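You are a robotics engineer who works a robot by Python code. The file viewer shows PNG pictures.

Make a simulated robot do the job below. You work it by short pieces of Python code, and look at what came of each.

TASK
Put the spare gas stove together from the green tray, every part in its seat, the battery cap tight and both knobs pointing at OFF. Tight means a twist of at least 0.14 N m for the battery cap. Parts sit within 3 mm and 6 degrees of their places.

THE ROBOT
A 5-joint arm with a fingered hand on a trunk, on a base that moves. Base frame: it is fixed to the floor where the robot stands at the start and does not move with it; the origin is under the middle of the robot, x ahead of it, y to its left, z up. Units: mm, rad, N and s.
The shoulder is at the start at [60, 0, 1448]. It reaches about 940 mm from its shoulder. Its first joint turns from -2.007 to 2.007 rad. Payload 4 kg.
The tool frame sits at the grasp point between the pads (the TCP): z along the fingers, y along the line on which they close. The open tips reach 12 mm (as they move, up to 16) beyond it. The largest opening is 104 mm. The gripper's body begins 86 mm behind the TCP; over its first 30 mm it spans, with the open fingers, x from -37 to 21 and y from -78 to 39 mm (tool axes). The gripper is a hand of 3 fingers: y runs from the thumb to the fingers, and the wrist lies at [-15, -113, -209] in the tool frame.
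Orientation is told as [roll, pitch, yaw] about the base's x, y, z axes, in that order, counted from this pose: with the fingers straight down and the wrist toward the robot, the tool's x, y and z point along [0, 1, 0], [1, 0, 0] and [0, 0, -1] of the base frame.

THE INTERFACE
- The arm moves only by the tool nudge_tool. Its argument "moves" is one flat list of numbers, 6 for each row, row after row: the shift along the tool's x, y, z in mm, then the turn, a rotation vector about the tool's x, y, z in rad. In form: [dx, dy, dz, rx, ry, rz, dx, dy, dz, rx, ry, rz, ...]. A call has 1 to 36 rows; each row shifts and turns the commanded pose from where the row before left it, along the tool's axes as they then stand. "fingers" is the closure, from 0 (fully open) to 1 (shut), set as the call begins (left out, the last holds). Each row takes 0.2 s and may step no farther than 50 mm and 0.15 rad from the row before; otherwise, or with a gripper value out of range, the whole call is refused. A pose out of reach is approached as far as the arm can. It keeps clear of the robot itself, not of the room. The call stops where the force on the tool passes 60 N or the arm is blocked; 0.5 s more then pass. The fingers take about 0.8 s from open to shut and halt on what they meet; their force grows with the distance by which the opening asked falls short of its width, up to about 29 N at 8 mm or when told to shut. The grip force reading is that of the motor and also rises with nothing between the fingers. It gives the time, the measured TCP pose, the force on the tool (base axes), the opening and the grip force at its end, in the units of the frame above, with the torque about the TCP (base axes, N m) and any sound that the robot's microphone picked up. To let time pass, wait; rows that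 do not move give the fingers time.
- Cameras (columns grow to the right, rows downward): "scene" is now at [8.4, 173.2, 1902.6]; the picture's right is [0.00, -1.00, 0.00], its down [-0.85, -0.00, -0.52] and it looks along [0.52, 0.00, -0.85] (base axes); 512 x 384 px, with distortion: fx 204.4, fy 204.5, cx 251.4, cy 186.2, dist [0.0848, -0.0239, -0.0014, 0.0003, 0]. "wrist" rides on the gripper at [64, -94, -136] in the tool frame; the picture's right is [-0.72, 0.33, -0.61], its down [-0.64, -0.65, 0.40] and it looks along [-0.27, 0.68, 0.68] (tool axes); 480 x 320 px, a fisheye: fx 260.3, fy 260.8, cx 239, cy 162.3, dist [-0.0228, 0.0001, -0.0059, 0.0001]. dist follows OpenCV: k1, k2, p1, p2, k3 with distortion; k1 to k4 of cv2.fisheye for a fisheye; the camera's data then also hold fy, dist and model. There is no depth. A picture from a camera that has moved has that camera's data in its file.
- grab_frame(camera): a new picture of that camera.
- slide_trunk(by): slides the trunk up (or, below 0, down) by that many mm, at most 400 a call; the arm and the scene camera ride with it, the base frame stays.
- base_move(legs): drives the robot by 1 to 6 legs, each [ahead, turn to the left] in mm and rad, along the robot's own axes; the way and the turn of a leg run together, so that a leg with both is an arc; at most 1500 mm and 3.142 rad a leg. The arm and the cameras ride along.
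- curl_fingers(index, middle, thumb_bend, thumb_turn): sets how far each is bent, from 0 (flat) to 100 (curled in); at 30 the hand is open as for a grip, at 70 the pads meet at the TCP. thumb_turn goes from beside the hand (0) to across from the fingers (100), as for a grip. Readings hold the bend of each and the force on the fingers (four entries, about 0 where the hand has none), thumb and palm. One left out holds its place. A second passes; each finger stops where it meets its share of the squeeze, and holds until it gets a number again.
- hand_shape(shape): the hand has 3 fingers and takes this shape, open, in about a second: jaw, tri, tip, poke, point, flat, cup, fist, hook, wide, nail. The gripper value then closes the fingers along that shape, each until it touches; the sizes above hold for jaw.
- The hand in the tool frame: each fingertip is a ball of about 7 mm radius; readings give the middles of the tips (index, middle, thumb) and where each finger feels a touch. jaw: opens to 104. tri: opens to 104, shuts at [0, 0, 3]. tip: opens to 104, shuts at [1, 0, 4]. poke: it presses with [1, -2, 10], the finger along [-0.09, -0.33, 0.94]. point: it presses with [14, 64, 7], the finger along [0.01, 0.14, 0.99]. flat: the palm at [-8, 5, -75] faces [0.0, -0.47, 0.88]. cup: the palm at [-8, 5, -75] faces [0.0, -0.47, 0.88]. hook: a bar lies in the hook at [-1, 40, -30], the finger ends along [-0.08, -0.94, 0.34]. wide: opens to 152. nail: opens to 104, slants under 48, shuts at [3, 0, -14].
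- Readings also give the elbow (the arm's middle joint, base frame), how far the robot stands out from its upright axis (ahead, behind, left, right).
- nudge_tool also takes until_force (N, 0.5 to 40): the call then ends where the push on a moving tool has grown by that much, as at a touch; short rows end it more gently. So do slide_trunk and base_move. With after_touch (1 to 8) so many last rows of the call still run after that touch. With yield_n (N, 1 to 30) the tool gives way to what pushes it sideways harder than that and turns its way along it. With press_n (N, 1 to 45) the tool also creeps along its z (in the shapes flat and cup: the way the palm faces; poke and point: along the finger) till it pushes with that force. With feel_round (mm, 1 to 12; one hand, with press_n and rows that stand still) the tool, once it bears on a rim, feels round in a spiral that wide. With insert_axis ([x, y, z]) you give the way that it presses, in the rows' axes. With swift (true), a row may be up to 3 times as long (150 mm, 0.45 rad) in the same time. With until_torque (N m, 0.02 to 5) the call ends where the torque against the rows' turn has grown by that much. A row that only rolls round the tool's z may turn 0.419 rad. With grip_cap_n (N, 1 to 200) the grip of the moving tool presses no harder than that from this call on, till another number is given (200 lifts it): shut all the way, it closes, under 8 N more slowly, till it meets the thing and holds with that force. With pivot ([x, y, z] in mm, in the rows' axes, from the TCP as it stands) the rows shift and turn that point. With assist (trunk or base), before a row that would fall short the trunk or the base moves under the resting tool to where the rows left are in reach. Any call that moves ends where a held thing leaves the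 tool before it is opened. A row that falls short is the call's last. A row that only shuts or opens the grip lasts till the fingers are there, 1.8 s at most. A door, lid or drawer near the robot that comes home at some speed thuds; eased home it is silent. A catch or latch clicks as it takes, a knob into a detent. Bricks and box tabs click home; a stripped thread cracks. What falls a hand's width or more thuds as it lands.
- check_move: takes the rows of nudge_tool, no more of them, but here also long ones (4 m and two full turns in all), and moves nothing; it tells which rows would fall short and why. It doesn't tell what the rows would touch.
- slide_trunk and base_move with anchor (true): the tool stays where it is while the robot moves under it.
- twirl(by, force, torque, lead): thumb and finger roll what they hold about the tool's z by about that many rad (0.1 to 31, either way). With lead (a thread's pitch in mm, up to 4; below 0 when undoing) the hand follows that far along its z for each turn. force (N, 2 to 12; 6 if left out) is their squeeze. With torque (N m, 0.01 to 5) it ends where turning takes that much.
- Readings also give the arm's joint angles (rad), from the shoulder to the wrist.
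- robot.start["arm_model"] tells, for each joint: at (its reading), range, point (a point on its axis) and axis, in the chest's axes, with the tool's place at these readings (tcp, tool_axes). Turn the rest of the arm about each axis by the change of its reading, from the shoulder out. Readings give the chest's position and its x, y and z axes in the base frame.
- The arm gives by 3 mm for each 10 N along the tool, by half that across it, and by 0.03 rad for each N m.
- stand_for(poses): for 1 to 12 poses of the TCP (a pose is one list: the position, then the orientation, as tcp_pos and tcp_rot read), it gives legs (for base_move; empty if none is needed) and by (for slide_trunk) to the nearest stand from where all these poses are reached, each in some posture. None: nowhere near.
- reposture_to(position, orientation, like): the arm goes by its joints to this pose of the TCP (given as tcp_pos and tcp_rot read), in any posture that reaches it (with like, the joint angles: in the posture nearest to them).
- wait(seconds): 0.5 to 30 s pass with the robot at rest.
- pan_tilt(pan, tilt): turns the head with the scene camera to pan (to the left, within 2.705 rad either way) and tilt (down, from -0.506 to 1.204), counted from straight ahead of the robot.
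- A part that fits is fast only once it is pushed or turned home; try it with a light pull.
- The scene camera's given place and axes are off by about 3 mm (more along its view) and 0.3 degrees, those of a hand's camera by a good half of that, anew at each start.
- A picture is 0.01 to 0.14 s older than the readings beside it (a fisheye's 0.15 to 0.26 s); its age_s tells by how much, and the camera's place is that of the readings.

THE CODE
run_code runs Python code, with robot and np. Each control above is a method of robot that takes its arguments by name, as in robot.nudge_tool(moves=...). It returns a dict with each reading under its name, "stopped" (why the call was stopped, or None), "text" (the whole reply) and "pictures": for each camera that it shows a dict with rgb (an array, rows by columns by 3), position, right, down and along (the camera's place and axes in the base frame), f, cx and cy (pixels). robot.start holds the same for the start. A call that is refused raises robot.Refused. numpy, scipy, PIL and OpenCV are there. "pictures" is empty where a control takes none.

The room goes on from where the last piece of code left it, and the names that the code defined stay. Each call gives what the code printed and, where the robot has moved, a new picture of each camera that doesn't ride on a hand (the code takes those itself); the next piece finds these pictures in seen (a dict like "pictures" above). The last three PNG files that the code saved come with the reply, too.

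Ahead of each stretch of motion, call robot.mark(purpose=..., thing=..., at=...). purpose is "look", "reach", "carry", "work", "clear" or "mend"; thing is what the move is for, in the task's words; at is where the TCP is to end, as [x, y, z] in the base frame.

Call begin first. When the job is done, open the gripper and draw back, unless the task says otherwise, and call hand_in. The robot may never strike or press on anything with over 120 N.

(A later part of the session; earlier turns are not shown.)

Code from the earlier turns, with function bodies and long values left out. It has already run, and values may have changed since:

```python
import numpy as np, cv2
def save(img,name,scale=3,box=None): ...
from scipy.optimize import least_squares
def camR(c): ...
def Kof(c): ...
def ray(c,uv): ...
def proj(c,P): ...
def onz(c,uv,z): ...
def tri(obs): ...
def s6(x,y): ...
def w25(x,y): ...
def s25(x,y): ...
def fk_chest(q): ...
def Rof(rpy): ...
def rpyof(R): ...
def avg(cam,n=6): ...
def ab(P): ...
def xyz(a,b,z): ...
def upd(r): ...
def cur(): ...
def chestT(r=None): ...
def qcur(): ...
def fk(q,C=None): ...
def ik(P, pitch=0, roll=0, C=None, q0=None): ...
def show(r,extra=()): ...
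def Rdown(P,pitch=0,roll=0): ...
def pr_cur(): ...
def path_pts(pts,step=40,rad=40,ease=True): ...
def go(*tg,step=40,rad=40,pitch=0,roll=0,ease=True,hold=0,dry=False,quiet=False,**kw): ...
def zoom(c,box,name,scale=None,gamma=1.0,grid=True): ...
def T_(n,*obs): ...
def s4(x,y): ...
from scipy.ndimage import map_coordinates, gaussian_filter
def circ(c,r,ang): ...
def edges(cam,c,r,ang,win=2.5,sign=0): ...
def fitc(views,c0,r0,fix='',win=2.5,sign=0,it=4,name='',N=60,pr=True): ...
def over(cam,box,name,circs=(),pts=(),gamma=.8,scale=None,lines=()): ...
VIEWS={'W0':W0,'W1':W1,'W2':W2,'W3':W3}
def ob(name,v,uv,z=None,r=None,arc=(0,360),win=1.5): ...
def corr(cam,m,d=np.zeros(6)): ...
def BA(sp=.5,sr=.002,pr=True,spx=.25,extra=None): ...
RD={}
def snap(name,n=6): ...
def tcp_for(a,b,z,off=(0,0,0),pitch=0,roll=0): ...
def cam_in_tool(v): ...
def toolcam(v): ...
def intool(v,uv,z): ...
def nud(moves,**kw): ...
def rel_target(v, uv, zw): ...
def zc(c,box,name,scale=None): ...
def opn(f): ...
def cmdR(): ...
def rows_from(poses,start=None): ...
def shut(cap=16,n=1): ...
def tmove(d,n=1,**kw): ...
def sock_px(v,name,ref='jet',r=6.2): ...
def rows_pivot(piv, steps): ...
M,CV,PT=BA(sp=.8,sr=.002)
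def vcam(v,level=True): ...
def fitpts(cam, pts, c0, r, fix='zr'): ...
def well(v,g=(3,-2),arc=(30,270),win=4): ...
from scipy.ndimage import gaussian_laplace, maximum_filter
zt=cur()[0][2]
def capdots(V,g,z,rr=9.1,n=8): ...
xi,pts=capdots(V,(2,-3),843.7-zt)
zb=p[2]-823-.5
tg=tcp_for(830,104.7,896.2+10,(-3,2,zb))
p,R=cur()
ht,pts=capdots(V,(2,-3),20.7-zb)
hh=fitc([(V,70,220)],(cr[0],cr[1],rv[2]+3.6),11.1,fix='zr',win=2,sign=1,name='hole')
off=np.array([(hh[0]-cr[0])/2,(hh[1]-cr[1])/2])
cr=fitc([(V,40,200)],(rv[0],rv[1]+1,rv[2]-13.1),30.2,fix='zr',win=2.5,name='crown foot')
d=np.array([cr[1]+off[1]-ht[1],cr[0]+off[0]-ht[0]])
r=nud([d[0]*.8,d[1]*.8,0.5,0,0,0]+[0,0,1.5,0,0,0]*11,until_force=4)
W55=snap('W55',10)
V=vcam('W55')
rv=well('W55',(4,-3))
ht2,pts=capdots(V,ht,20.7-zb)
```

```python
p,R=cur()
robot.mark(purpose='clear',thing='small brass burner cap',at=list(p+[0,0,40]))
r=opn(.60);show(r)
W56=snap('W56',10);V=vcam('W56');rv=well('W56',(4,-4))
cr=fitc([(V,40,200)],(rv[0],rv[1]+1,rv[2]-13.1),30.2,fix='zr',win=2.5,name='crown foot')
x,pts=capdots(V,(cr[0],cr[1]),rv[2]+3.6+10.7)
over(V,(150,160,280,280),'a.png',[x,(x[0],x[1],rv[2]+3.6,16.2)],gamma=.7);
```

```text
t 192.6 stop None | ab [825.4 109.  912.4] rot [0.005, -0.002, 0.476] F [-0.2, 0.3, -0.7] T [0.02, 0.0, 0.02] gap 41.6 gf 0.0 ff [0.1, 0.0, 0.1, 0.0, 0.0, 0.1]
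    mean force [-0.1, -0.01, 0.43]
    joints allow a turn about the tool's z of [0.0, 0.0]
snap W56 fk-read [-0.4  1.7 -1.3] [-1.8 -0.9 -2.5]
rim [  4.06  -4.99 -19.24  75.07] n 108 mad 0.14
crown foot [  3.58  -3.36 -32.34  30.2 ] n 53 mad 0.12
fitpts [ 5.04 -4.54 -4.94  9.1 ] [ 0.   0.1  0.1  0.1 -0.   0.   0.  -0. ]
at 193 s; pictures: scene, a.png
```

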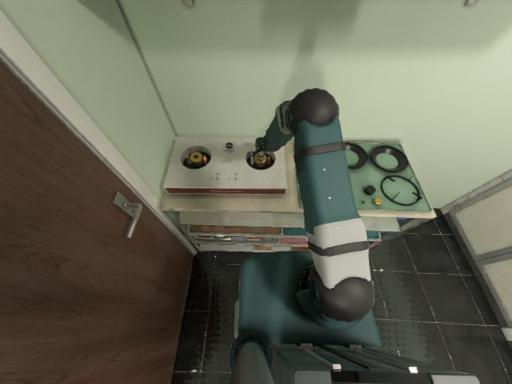

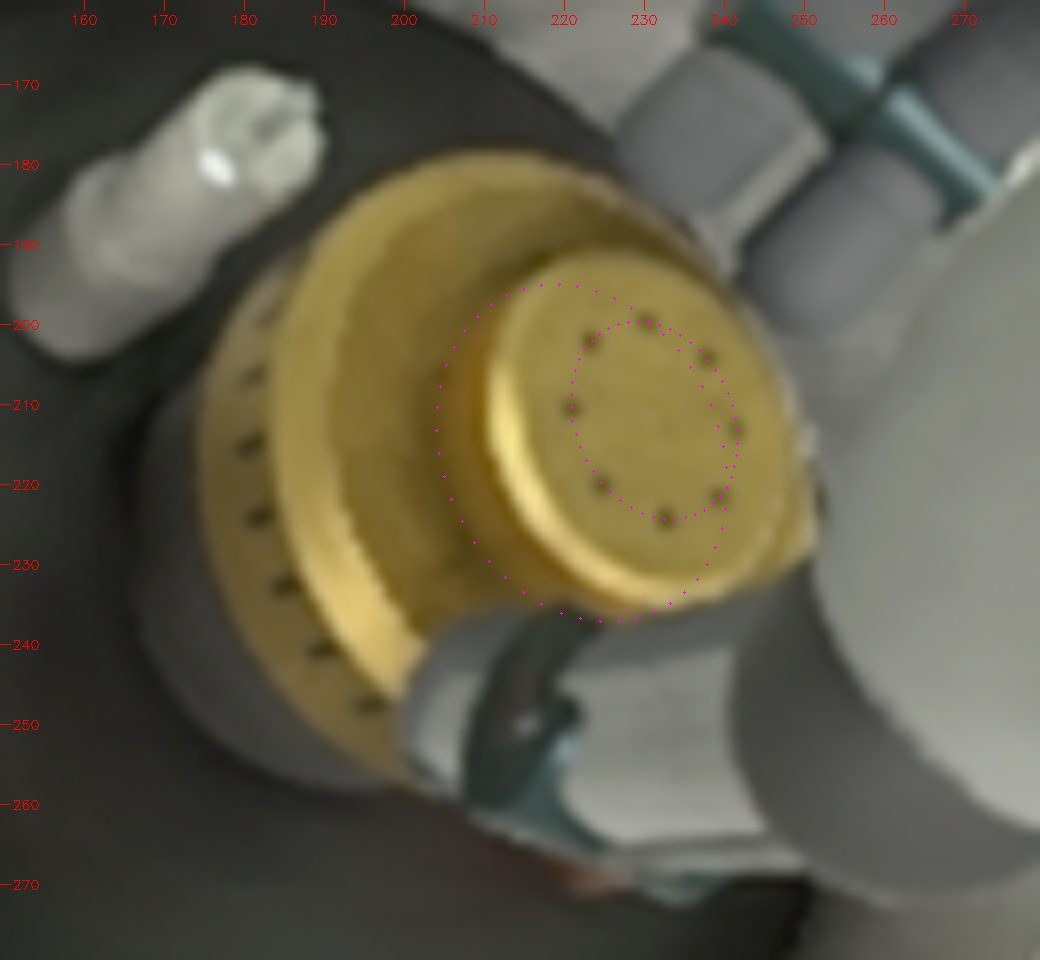

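```python
V=vcam('W52');z0=RD['W52']['tcp_pos'][2]
x,_=capdots(V,(1,-2.5),843.7-z0)
e=fitc([(V,35,60),(V,215,235)],(x[0],x[1],838-z0),16,fix='abz',win=2,name='side')
b_=fitc([(V,80,180)],(x[0],x[1],833-z0),e[3],fix='abr',win=3,name='head bottom');print('head thickness',x[2]-b_[2])
over(V,(195,180,260,245),'a.png',[x,b_],gamma=.7)
V=vcam('W56')
cr2=fitc([(V,60,190)],(cr[0],cr[1],rv[2]+3.6),26.5,fix='ab',win=1.5,name='crown top edge')
_,pts=capdots(V,(cr[0],cr[1]),rv[2]+3.6+12)
x=fitpts(V,pts,(cr[0],cr[1],rv[2]+3.6+12),9.1,fix='abr');print('cap top over crown top',x[2]-cr2[2],x[2]-(rv[2]+3.6))
over(V,(175,170,260,250),'b.png',[x,cr2,(cr[0],cr[1],cr2[2],e[3])],gamma=.7);
```

```text
fitpts [ 0.99 -2.55  1.    9.1 ] [-0.1 -0.1 -0.  -0.1 -0.1 -0.1 -0.1 -0.1]
side [ 0.99 -2.55 -4.7  16.2 ] n 55 mad 0.49
head bottom [ 0.99 -2.55 -8.43 16.2 ] n 52 mad 0.14
head thickness 9.431811846126157
crown top edge [  3.58  -3.36 -13.98  25.98] n 55 mad 0.24
fitpts [ 4.12 -3.93 -3.64  9.1 ] [-0.1  0.  -0.  -0.  -0.1 -0.1 -0.  -0.1]
fitpts [ 3.58 -3.36 -2.75  9.1 ] [ 0.   0.  -0.2 -0.1 -0.3 -0.3  0.1 -0.1]
cap top over crown top 11.234940640750708 12.889213212250201
at 193 s; pictures: a.png, b.png
```

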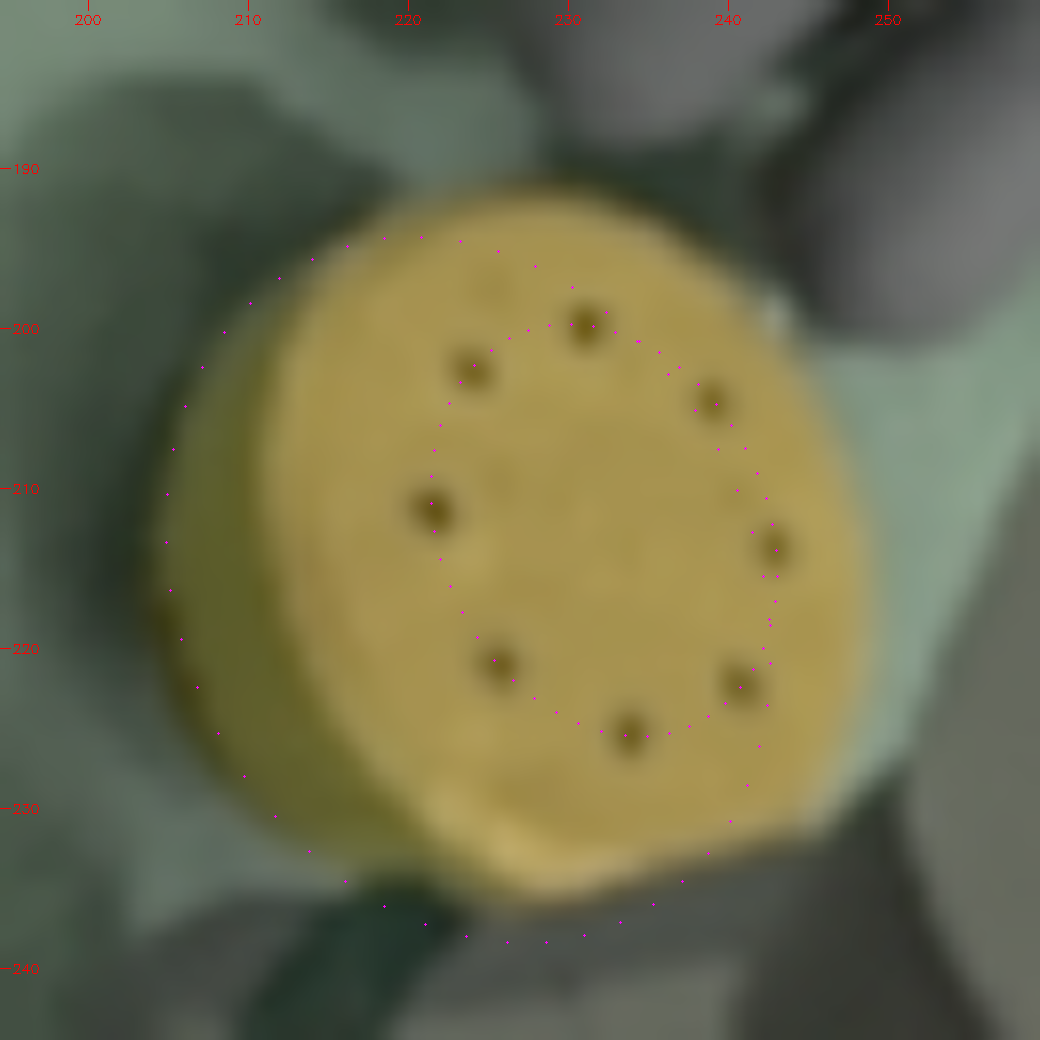

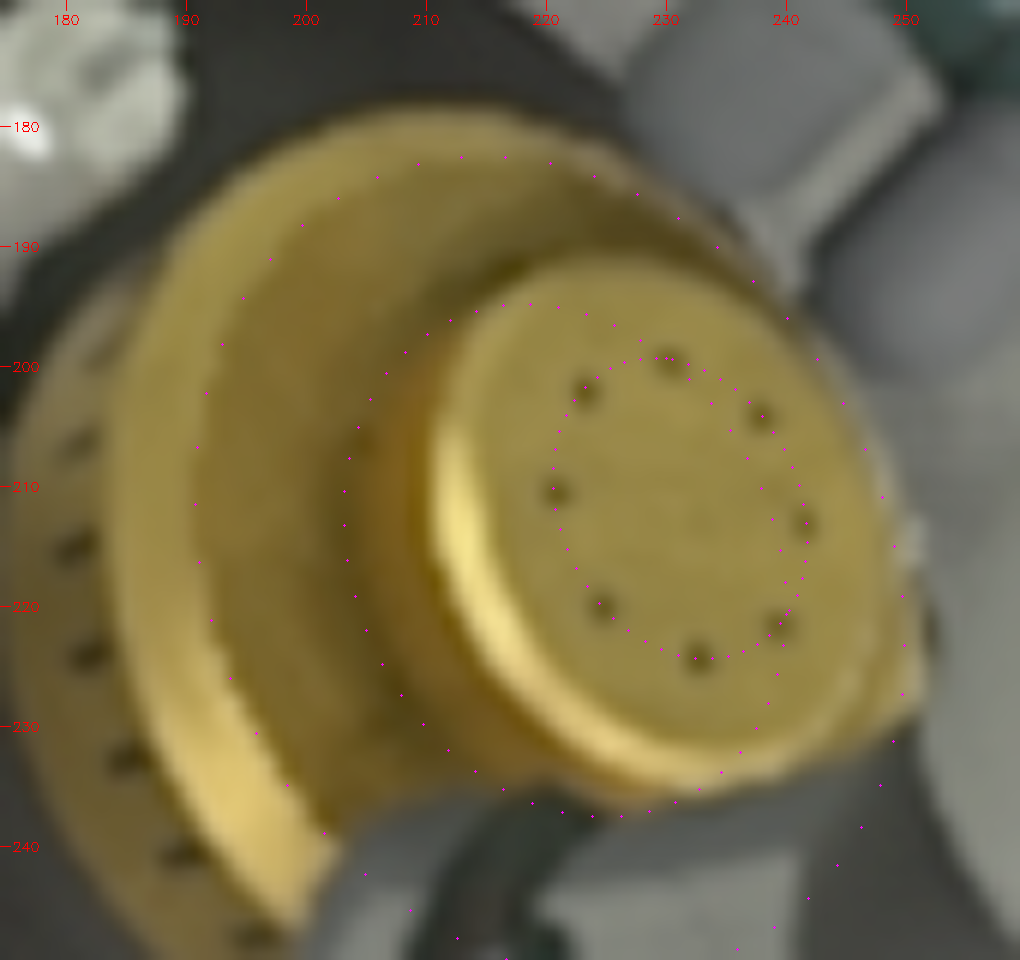

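```python
p,R=cur()
y=PT['ycap2']
tg=tcp_for(y[0],y[1],868,(-3.8,1.8,0))
robot.mark(purpose='reach',thing='second small brass burner cap',at=list(tg+[0,0,-26]))
go(p+[0,0,45],xyz(740,-120,945),tg+[0,0,35],tg,step=48,rad=30)
W57=snap('W57',8)
V=vcam('W57');zt=cur()[0][2]
xi,pts=capdots(V,(2,-4),843.7-zt);xi,pts=capdots(V,xi,843.7-zt)
over(V,(160,175,270,270),'a.png',[xi,(xi[0],xi[1],834-zt,16.2)]);save(W57['rgb'],'b.png',3)
```

```text
t 196.2 stop None | ab [ 617.2 -421.8  867.8] rot [0.001, 0.001, -0.531] F [0.0, -0.4, 0.0] T [0.03, -0.01, 0.0] gap 42.3 gf 0.0 ff [0.0, 0.0, 0.0, 0.0, 0.0, 0.1]
    joints allow a turn about the tool's z of [0.0, 0.0]
   err [ 0.7  0.6 -0.2]
snap W57 fk-read [-0.3  1.2 -0.8] [ 0.3 -1.2 -0.9]
fitpts [  2.82  -4.18 -24.1    9.1 ] [ 2.7 -0.1  0.7 -0.7  0.3 -0.2  0.4 -1. ]
fitpts [  2.82  -4.18 -24.1    9.1 ] [ 2.7 -0.1  0.7 -0.7  0.3 -0.2  0.4 -1. ]
at 196 s; pictures: scene, a.png, b.png
```

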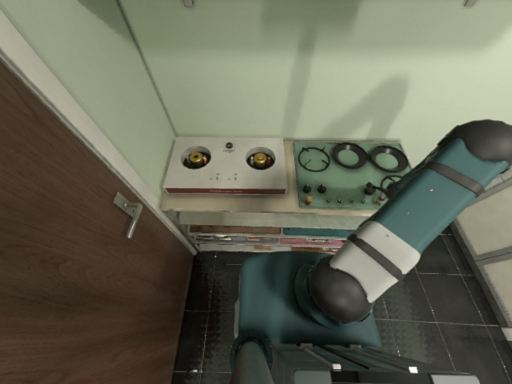

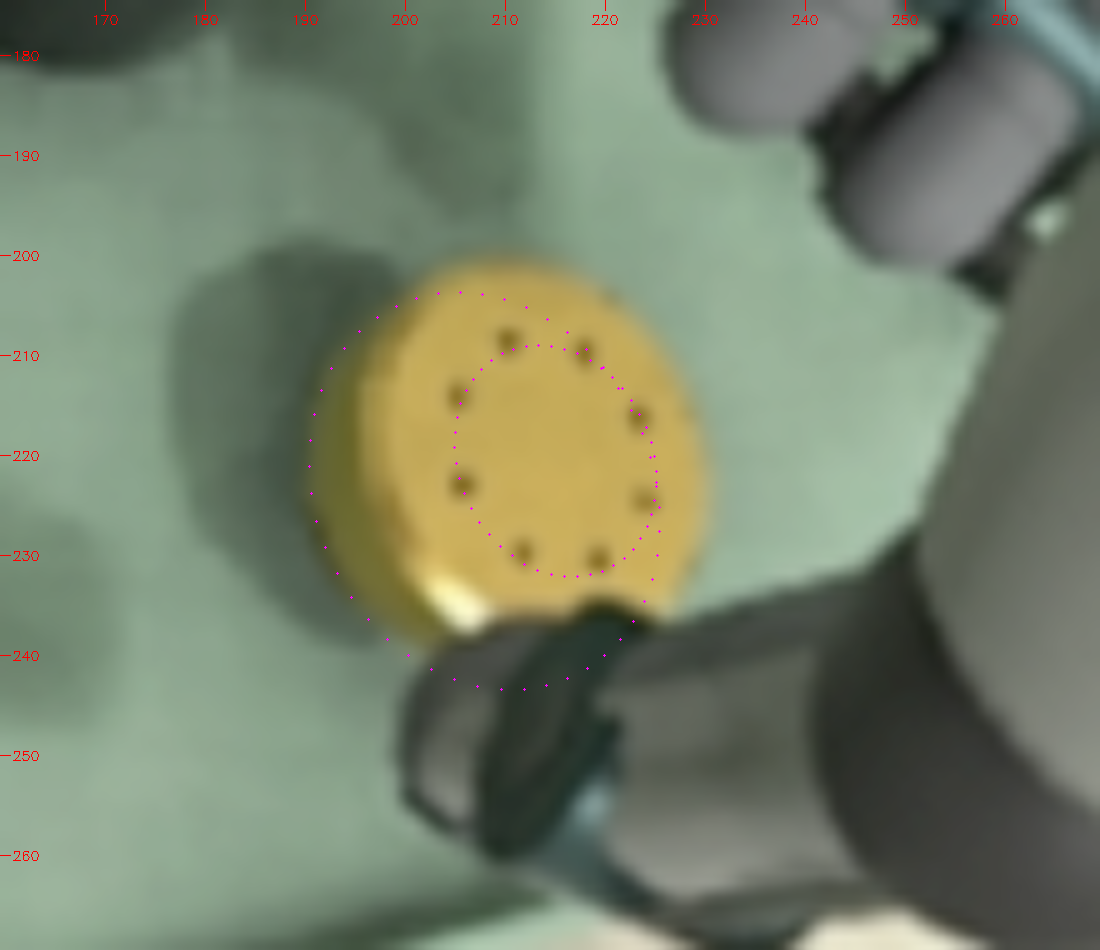

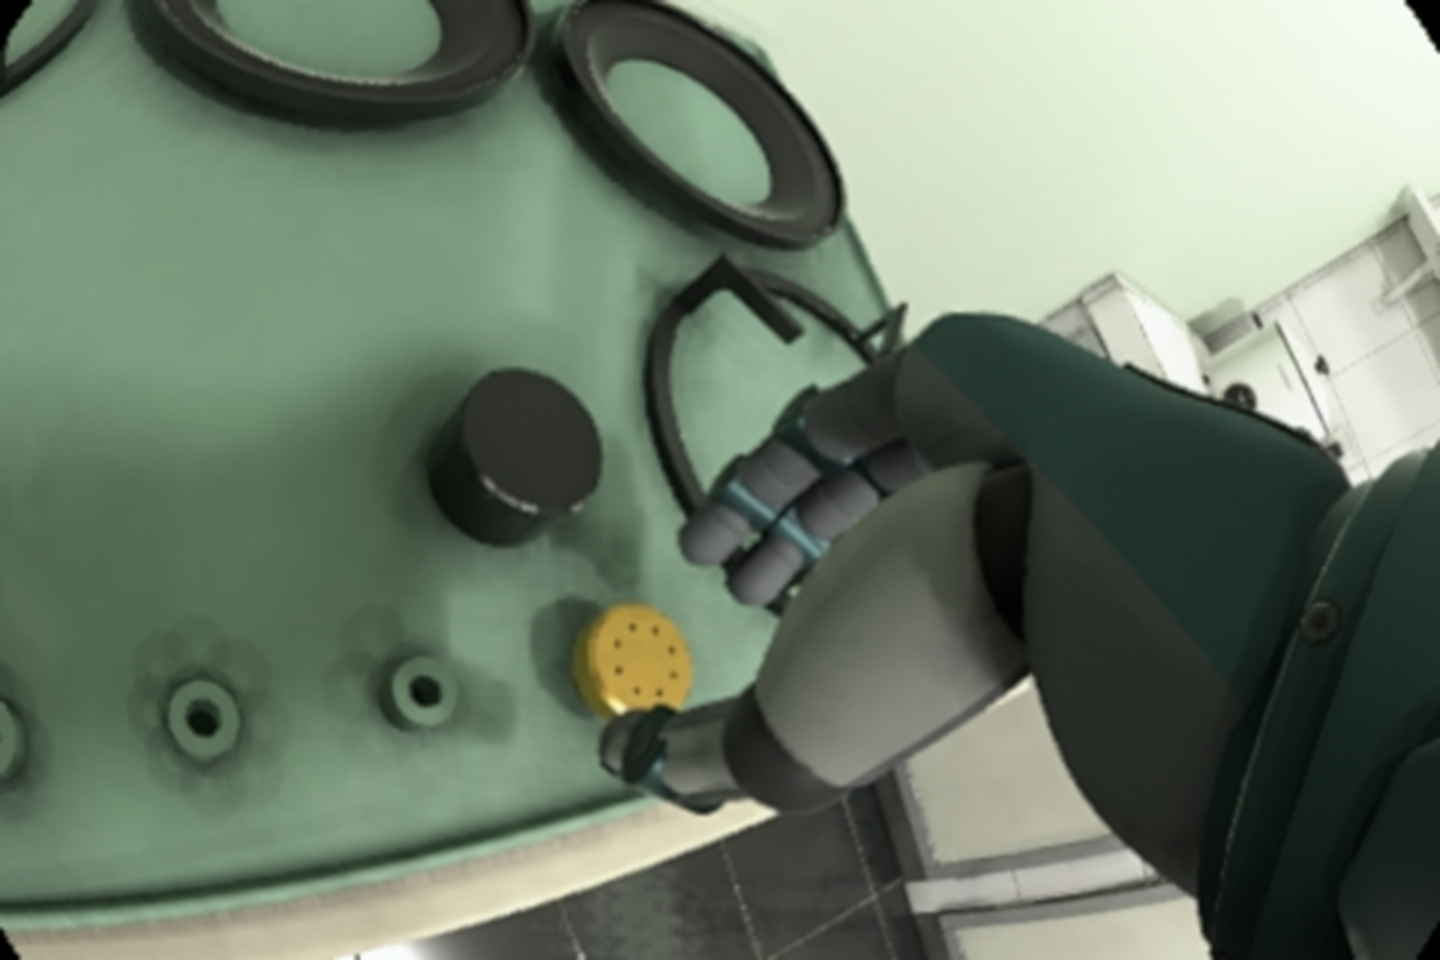

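```python
def fitpts(cam,pts,c0,r,fix='zr',pr=True):
    x=np.r_[c0,r].astype(float);free=[i for i,k in enumerate('abzr') if k not in fix];pts=np.array(pts,float)
    def res(y):
        z=x.copy();z[free]=y;Q=ab(onz(cam,pts,z[2]));return np.hypot(Q[:,0]-z[0],Q[:,1]-z[1])-z[3]
    s=least_squares(res,x[free],loss='cauchy',f_scale=.4);x[free]=s.x
    if pr: print('fitpts',x.round(2),s.fun.round(1))
    return x
xi,pts=capdots(V,(3,-3.6),843.7-zt)
p,R=cur()
d=R@np.array([xi[1]+3.6,xi[0]-1.8,0])
r=go(p+d+[0,0,-10],p+d+[0,0,843-zt],step=8,rad=3,ease=False)
W58=snap('W58',8)
V=vcam('W58');zt=cur()[0][2]
xi,pts=capdots(V,(2,-4),843.7-zt)
assert np.hypot(xi[0]-2,xi[1]+3.6)<3.2 and 841<zt<845
r=shut(14,3);assert r['grasp_force']>6
p,R=cur();zb=p[2]-823-.5
tg=tcp_for(832.3,426.7,897.8+9,(-3,3.5,zb))
robot.mark(purpose='carry',thing='second small brass burner cap',at=list(tg+[0,0,-14]))
r=go(p+[0,0,14],step=7,ease=False)
assert r['grasp_force']>6 and r['finger_gap']>20
p,R=cur()
go(p+[0,0,100],xyz(735,0,962),tg+[0,0,30],tg,step=48,rad=28)
W59=snap('W59',12)
V=vcam('W59');rv=well('W59',(3,-3))
ht,pts=capdots(V,(3.5,-3),20.7-zb)
cr=fitc([(V,40,200)],(rv[0],rv[1],rv[2]-13.1),30.2,fix='zr',win=2.5,name='crown foot')
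hh=fitc([(V,70,200)],(cr[0],cr[1],rv[2]+4.2),11.1,fix='zr',win=2,sign=1,name='hole')
over(V,(150,160,280,280),'a.png',[ht,(ht[0],ht[1],11-zb,16.2),cr,hh],gamma=.7);
```

```text
fitpts [  3.27  -3.62 -24.1    9.1 ] [ 3.4 -0.1 -0.1 -0.2 -0.2 -0.3 -0.1 -0.3]
t 197.3 stop None | ab [ 617.3 -424.5  843.3] rot [0.001, 0.001, -0.531] F [-0.2, -0.7, 0.7] T [0.02, 0.02, -0.01] gap 42.3 gf 0.0 ff [0.0, 0.0, 0.0, 0.0, 0.0, 0.0]
    joints allow a turn about the tool's z of [0.0, 0.0]
   err [-0.4 -1.7  0.3]
snap W58 fk-read [-1.4  2.5 -1.6] [ 0.4  0.1 -2. ]
fitpts [ 1.44 -3.01  0.4   9.1 ] [-0.2 -0.3 -0.3 -0.4 -0.3 -0.2 -0.4 -0.2]
t 198.8 stop None | ab [ 617.1 -424.2  843.4] rot [0.001, 0.001, -0.531] F [0.4, -0.5, 0.5] T [0.03, -0.03, -0.02] gap 27.2 gf 13.6 ff [7.3, 4.6, 0.1, 0.0, 11.7, 0.0]
    mean force [-0.07, 0.14, 0.02]
    touch [[5.4, 14.8, 2.5], [-8.6, 15.1, 3.6], [-0.6, -15.4, 3.9]]
    joints allow a turn about the tool's z of [0.0, 0.0]
   tips [[6.1, 19.4, 4.1], [-11.1, 18.4, 4.6], [0.9, -19.7, 3.0]]
t 199.7 stop None | ab [ 616.5 -422.7  855.9] rot [0.001, 0.001, -0.531] F [-0.2, -0.1, -0.1] T [0.03, 0.02, -0.03] gap 26.6 gf 14.1 ff [7.8, 5.4, 0.1, 0.0, 12.2, 0.0]
    touch [[4.3, 14.9, 3.2], [-9.0, 15.1, 3.8], [0.7, -14.3, 2.6]]
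    joints allow a turn about the tool's z of [0.0, 0.0]
   err [-1.   1.3 -1.5]
t 205.4 stop None | ab [828.4 427.8 927.5] rot [0.003, -0.002, 0.903] F [-0.3, -0.4, -1.0] T [-0.01, -0.01, -0.02] gap 26.3 gf 14.2 ff [7.7, 5.2, 0.0, 0.0, 12.0, 0.1]
    touch [[3.6, 15.0, 2.9], [-9.1, 14.3, 4.0], [0.0, -15.0, 2.9]]
    joints allow a turn about the tool's z of [0.0, 0.0]
   err [0.5 0.8 0.8]
snap W59 fk-read [-1.   1.5 -0.2] [ 0.6 -2.1  0.2]
rim [  3.13  -3.11 -34.65  75.07] n 112 mad 0.14
fitpts [ 4.06 -4.37  0.8   9.1 ] [-0.1 -0.2 -0.1 -0.2 -0.1 -0.2 -0.2 -0. ]
crown foot [  2.5   -2.83 -47.75  30.2 ] n 54 mad 0.13
hole [  1.93  -2.76 -30.45  11.1 ] n 55 mad 0.13
at 205 s; pictures: scene, a.png
```

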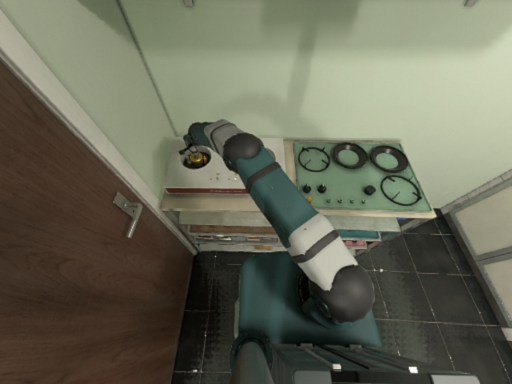

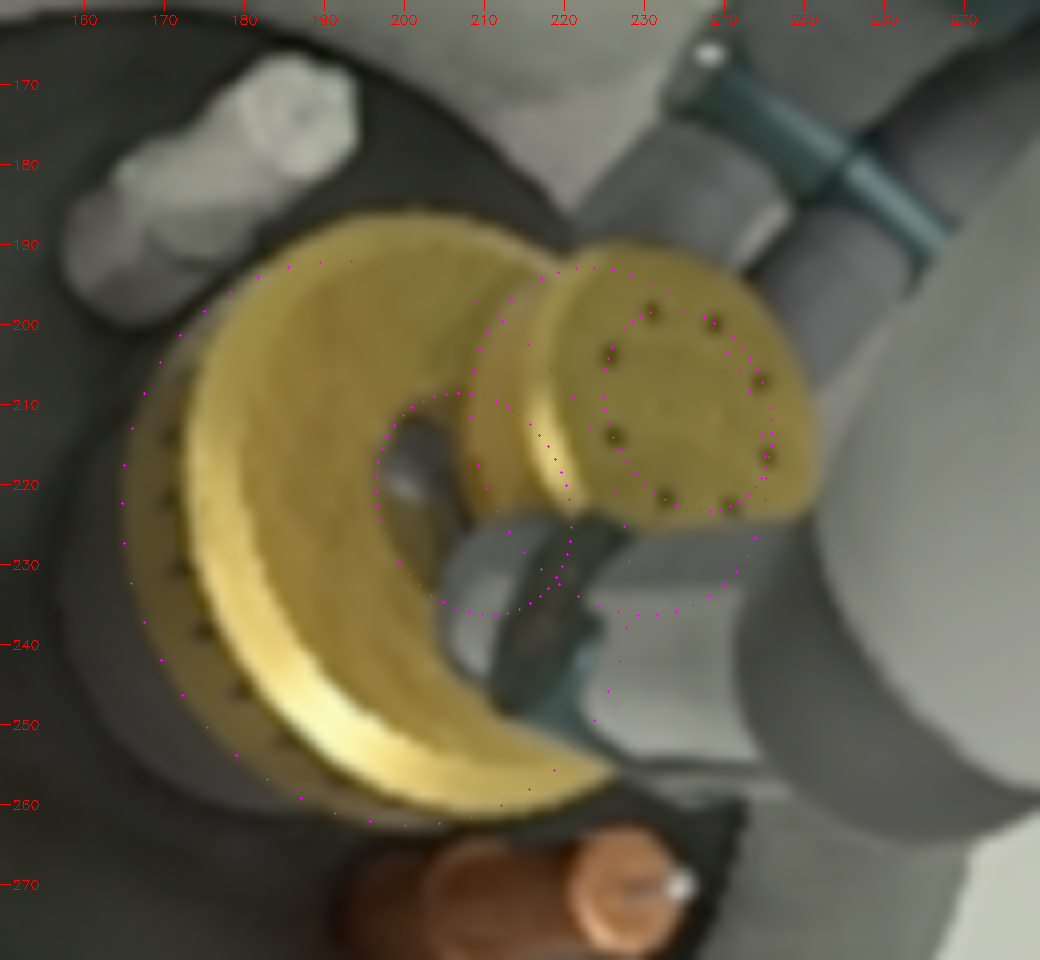

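```python
d=np.array([(hh[1]+cr[1])/2-ht[1],(hh[0]+cr[0])/2-ht[0]]);off=np.array([(hh[0]-cr[0])/2,(hh[1]-cr[1])/2]);print(d)
tmove([d[0]*.8,d[1]*.8,7],1)
W60=snap('W60',10);V=vcam('W60');rv=well('W60',(4,-4))
cr=fitc([(V,40,200)],(rv[0]-.5,rv[1],rv[2]-13.1),30.2,fix='zr',win=2.5,name='crown foot')
d=np.array([cr[1]+off[1]-ht[1],cr[0]+off[0]-ht[0]]);print(d,'gap',-(rv[2]+5.2)-zb)
assert np.abs(d).max()<2.5
r=nud([d[0]*.8,d[1]*.8,0.5,0,0,0]+[0,0,1.5,0,0,0]*9,until_force=3)
W61=snap('W61',10);V=vcam('W61');rv=well('W61',(4,-4));print('stem depth',zb+rv[2]+5.2)
ht2,pts=capdots(V,ht,20.7-zb);cr=fitc([(V,40,200)],(rv[0]-.5,rv[1],rv[2]-13.1),30.2,fix='zr',win=2.5,name='crown foot')
zoom(W61,(150,160,280,280),'a.png',gamma=.7);
```

```text
[ 1.578 -1.849]
t 206.8 stop None | ab [826.6 426.6 921.7] rot [0.003, -0.002, 0.905] F [0.6, 0.4, -0.7] T [0.01, 0.0, 0.0] gap 26.3 gf 13.9 ff [7.7, 5.3, 0.0, 0.0, 12.0, 0.1]
    touch [[3.6, 15.2, 2.8], [-8.9, 14.9, 3.9], [-0.4, -15.4, 2.5]]
    joints allow a turn about the tool's z of [0.0, 0.0]
snap W60 fk-read [-1.   1.2 -2.4] [-0.1 -1.4 -1.9]
rim [  4.96  -3.78 -27.97  75.07] n 120 mad 0.12
crown foot [  4.35  -3.44 -41.07  30.2 ] n 53 mad 0.12
[ 0.968 -0.001] gap 2.8651133290848314
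t 209.2 stop stopped in row 9: the force on the tool changed by as much as was asked; the commanded pose now lies on the row's line, as far along as the tool got | ab [827.1 429.1 912.8] rot [0.003, -0.002, 0.905] F [0.3, 0.7, 1.1] T [-0.01, -0.01, 0.0] gap 24.9 gf 13.9 ff [8.5, 5.2, 0.0, 0.0, 12.0, 0.0]
    touch [[5.9, 16.2, 5.1], [-8.8, 14.0, 3.7], [-0.2, -15.2, 2.7]]
    joints allow a turn about the tool's z of [0.0, 0.0]
    stopped in row 9 the force on the tool changed by as much as was asked; the commanded pose now lies on the row's line, as far along as the tool got
snap W61 fk-read [-1.   1.  -1.4] [ 2.3 -1.9 -1.5]
rim [  3.88  -4.75 -19.05  75.07] n 107 mad 0.13
stem depth 6.05097025832367
fitpts [ 3.98 -4.18  0.8   9.1 ] [-0.1 -0.1 -0.2 -0.3 -0.  -0.  -0.2]
crown foot [  3.28  -4.41 -32.15  30.2 ] n 53 mad 0.13
at 209 s; pictures: scene, a.png
```

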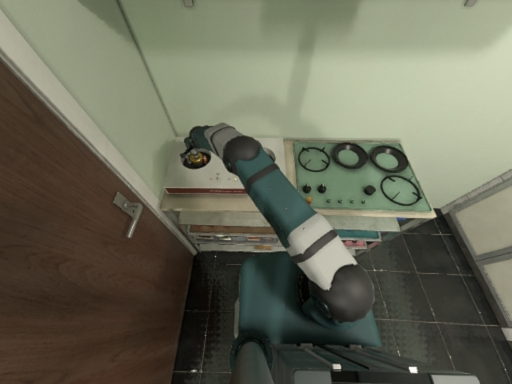

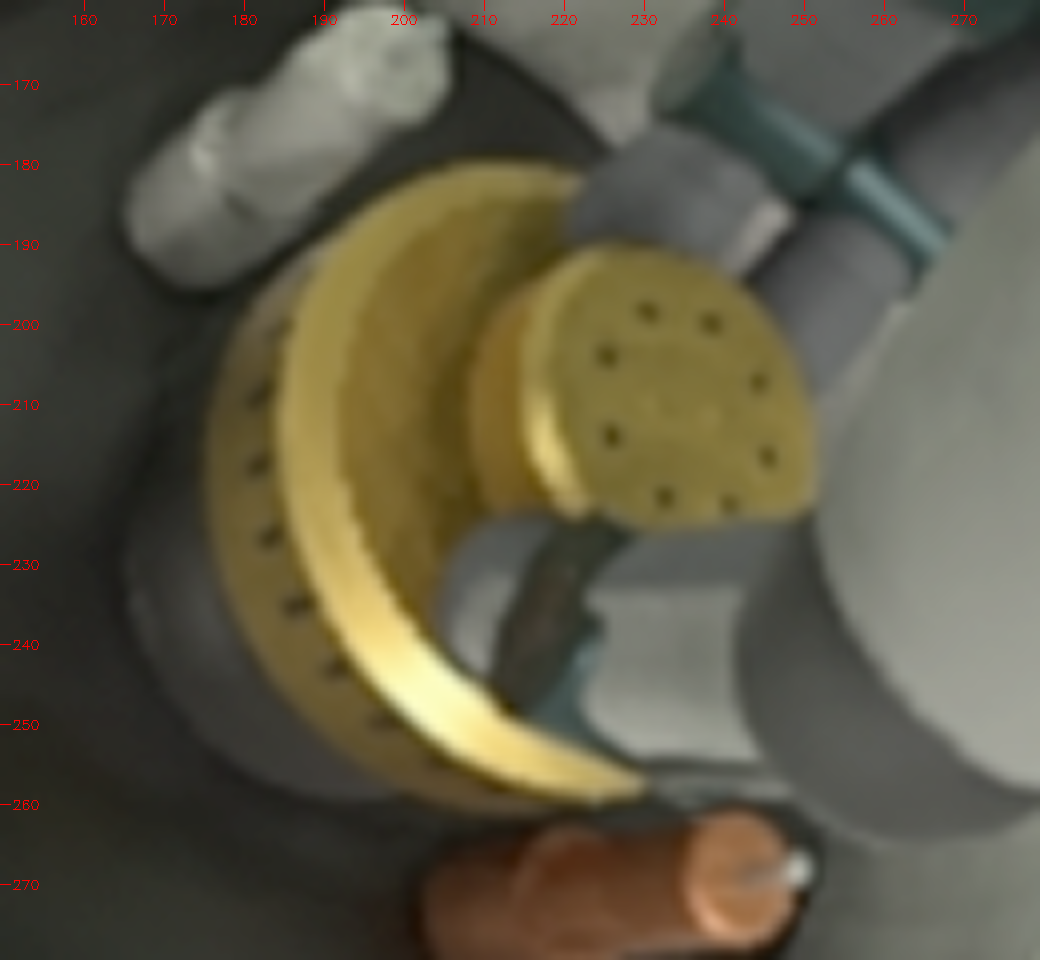

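```python
p,R=cur()
robot.mark(purpose='clear',thing='second small brass burner cap',at=list(p+[0,0,40]))
r=opn(.60);show(r)
W62=snap('W62',10);V=vcam('W62');rv=well('W62',(4,-4))
cr=fitc([(V,40,200)],(rv[0]-.5,rv[1],rv[2]-13.1),30.2,fix='zr',win=2.5,name='crown foot')
_,pts=capdots(V,(cr[0],cr[1]),rv[2]+16)
x=fitpts(V,pts,(cr[0],cr[1],rv[2]+16),9.1,fix='abr');print('cap top over crown top',x[2]-(rv[2]+5.2))
over(V,(150,160,280,280),'a.png',[x,(x[0],x[1],rv[2]+5.2,16.2)],gamma=.7)
ob('grey2','W37',proj(vcam('W37'),xyz(-0.41,-0.22,-26.2)))
CV['W30']=corr(VIEWS['W30'],M)
vs=[CV['W30'],CV['W10'],(CV['W14'],0,360),CV['W3']]
d0=fitpts(CV['W30'],[(51.5,90),(100,52),(151,100),(106,136.5)],(880,-345,824),54,fix='z')
di=fitc([CV['W30'],(CV['W10'],-110,90),(CV['W14'],-120,60),(CV['W18'],-100,100)],d0[:3],d0[3],win=3,sign=-1,name='dish1 hole')
do=fitc([(CV['W30'],-80,110),(CV['W10'],-100,70),(CV['W14'],-110,50)],(di[0],di[1],843),86,win=5,sign=1,name='dish1 rim outer',it=6)
over(CV['W30'],(10,10,200,180),'b.png',[di,do],gamma=.5)
over(corr(VIEWS['W57'],M),(30,0,290,100),'c.png',[di,do],gamma=.45);
```

```text
t 210.4 stop None | ab [827.1 428.9 912.5] rot [0.003, -0.002, 0.905] F [-0.5, 1.0, -0.3] T [0.02, -0.02, 0.02] gap 42.4 gf 0.1 ff [0.0, 0.0, 0.1, 0.0, 0.1, 0.0]
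    mean force [0.21, 0.14, 0.61]
    joints allow a turn about the tool's z of [0.0, 0.0]
snap W62 fk-read [-1.5  0.6 -2.1] [-0.8 -1.   0.2]
rim [  3.99  -4.54 -18.61  75.07] n 108 mad 0.13
crown foot [  3.38  -4.19 -31.71  30.2 ] n 54 mad 0.11
fitpts [ 3.09 -4.1  -2.61  9.1 ] [-0.2 -0.1 -0.1  0.1 -0.  -0.   0.1 -0.1]
fitpts [ 3.38 -4.19 -2.95  9.1 ] [-0.2 -0.2 -0.   0.   0.1 -0.   0.1  0. ]
cap top over crown top 10.460595863562164
fitpts [ 889.47 -368.65  824.     51.68] [ 0.2 -0.2  0.2 -0.2]
dish1 hole [ 890.56 -368.46  822.8    51.85] n 240 mad 0.14
dish1 rim outer [ 893.62 -369.03  840.18   88.28] n 161 mad 0.23
at 210 s; pictures: scene, a.png, b.png, c.png
```

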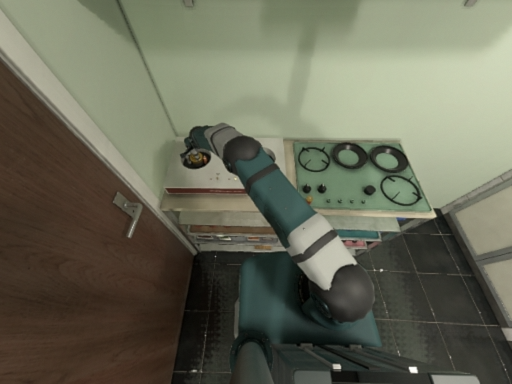

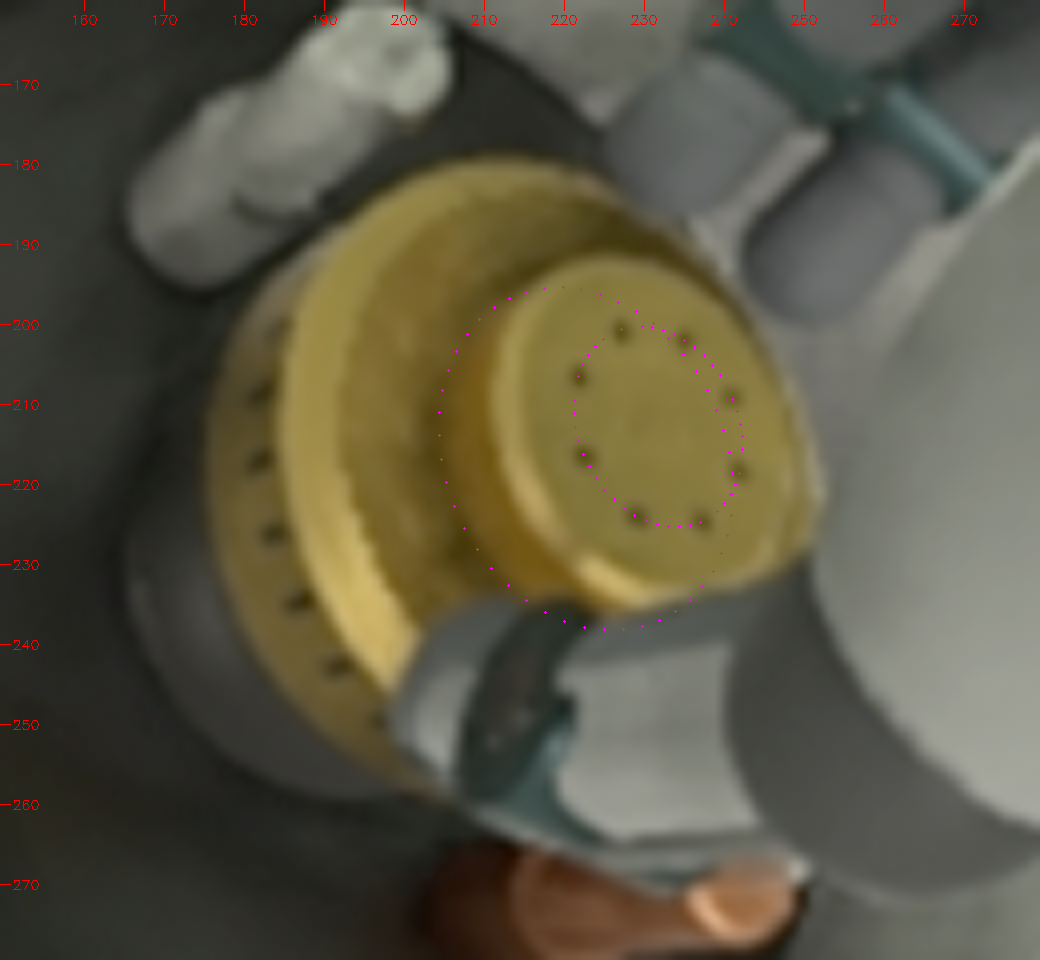

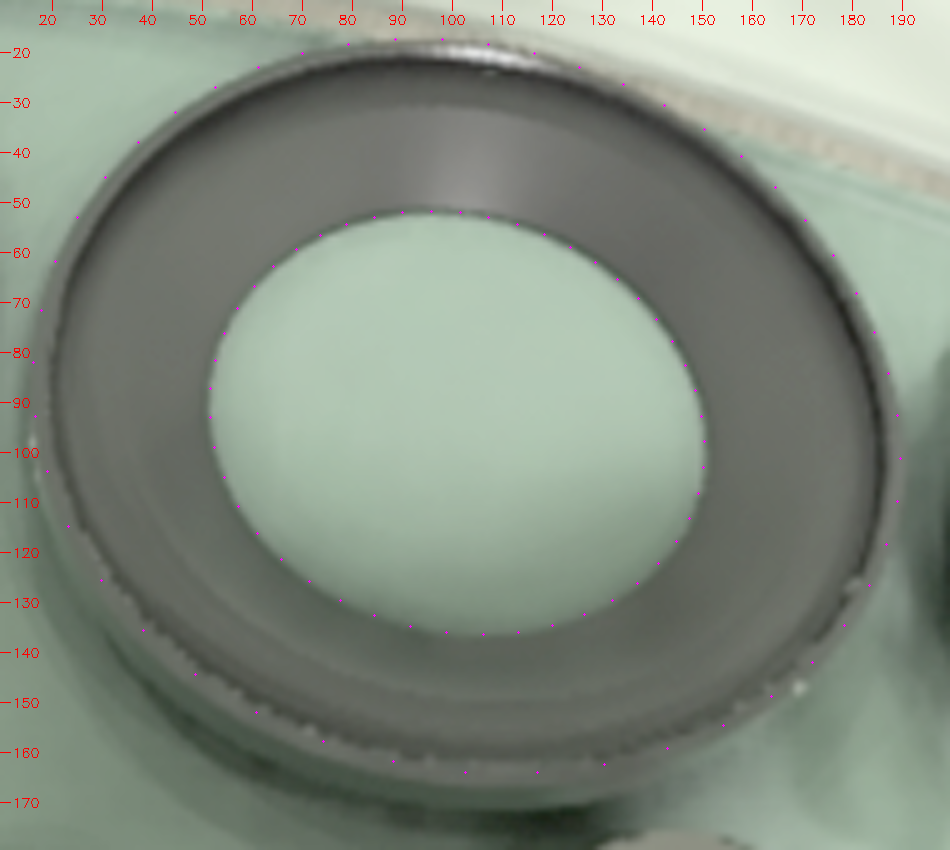

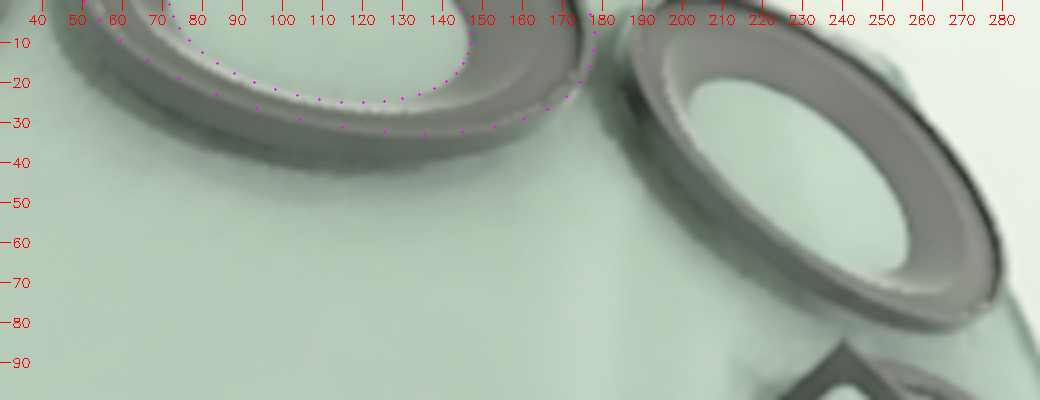

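```python
for v in ('W29','W35','W43','W20','W23'): CV[v]=corr(VIEWS[v],M)
P,e=tri([(CV['W6'],(175.5,86.5)),(CV['W35'],(143.6,46.3)),(CV['W20'],(330.5,293))]);print(ab(P),e)
g=ab(P)
nk=fitc([(CV['W6'],-60,90),(CV['W35'],-40,130),(CV['W43'],-40,130),(CV['W20'],-140,20),(CV['W23'],-140,20)],g,17,win=3,sign=1,name='neck top outer')
nf=fitc([(CV['W6'],150,260),(CV['W35'],170,290),(CV['W20'],70,170)],(nk[0],nk[1],892.6),nk[3],fix='ab',win=3,sign=1,name='neck foot')
over(CV['W6'],(145,60,205,120),'a.png',[nk,nf,(nk[0],nk[1],nk[2],13.8)],gamma=.5)
over(CV['W20'],(300,265,355,320),'b.png',[nk,nf,(nk[0],nk[1],nk[2],13.8)],gamma=.5)
p,R=cur()
b=PT['nub']
tg=tcp_for(b[0],b[1],897,(-3.6,1.8,0))
robot.mark(purpose='reach',thing='battery',at=list(tg+[0,0,-29]))
go(p+[0,0,55],xyz(690,60,965),tg+[0,0,35],tg,step=48,rad=30)
W63=snap('W63',8)
V=vcam('W63');zt=cur()[0][2]
bt=fitc([(V,-110,60)],(2,-3.6,871-zt),12.8,fix='zr',win=5,name='battery top');nb=fitc([V],(bt[0],bt[1],873.6-zt),3.3,fix='z',win=2.5,name='nub')
over(V,(160,175,270,270),'c.png',[bt,nb,(bt[0],bt[1],823-zt,12.8)]);
```

```text
[905.935 264.451 901.093] [array([-0.7,  0.2]), array([ 1.2, -0.8]), array([-0.7,  0.4])]
neck top outer [904.29 264.43 905.53  15.35] n 236 mad 0.23
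neck foot [904.29 264.43 894.89  17.7 ] n 129 mad 0.25
t 214.1 stop None | ab [ 611.  -111.5  896.6] rot [-0.001, 0.001, 0.024] F [0.4, 0.6, 0.3] T [-0.03, 0.0, 0.02] gap 41.8 gf 0.1 ff [0.0, 0.1, 0.0, 0.1, 0.0, 0.0]
    joints allow a turn about the tool's z of [0.0, 0.0]
   err [-0.9 -0.2 -0.4]
snap W63 fk-read [ 0.3  0.4 -0.8] [ 2.2  0.  -2.1]
battery top [  3.82  -1.16 -25.6   12.8 ] n 60 mad 0.14
nub [  3.79  -1.65 -23.     3.29] n 60 mad 0.12
at 214 s; pictures: scene, a.png, b.png, c.png
```

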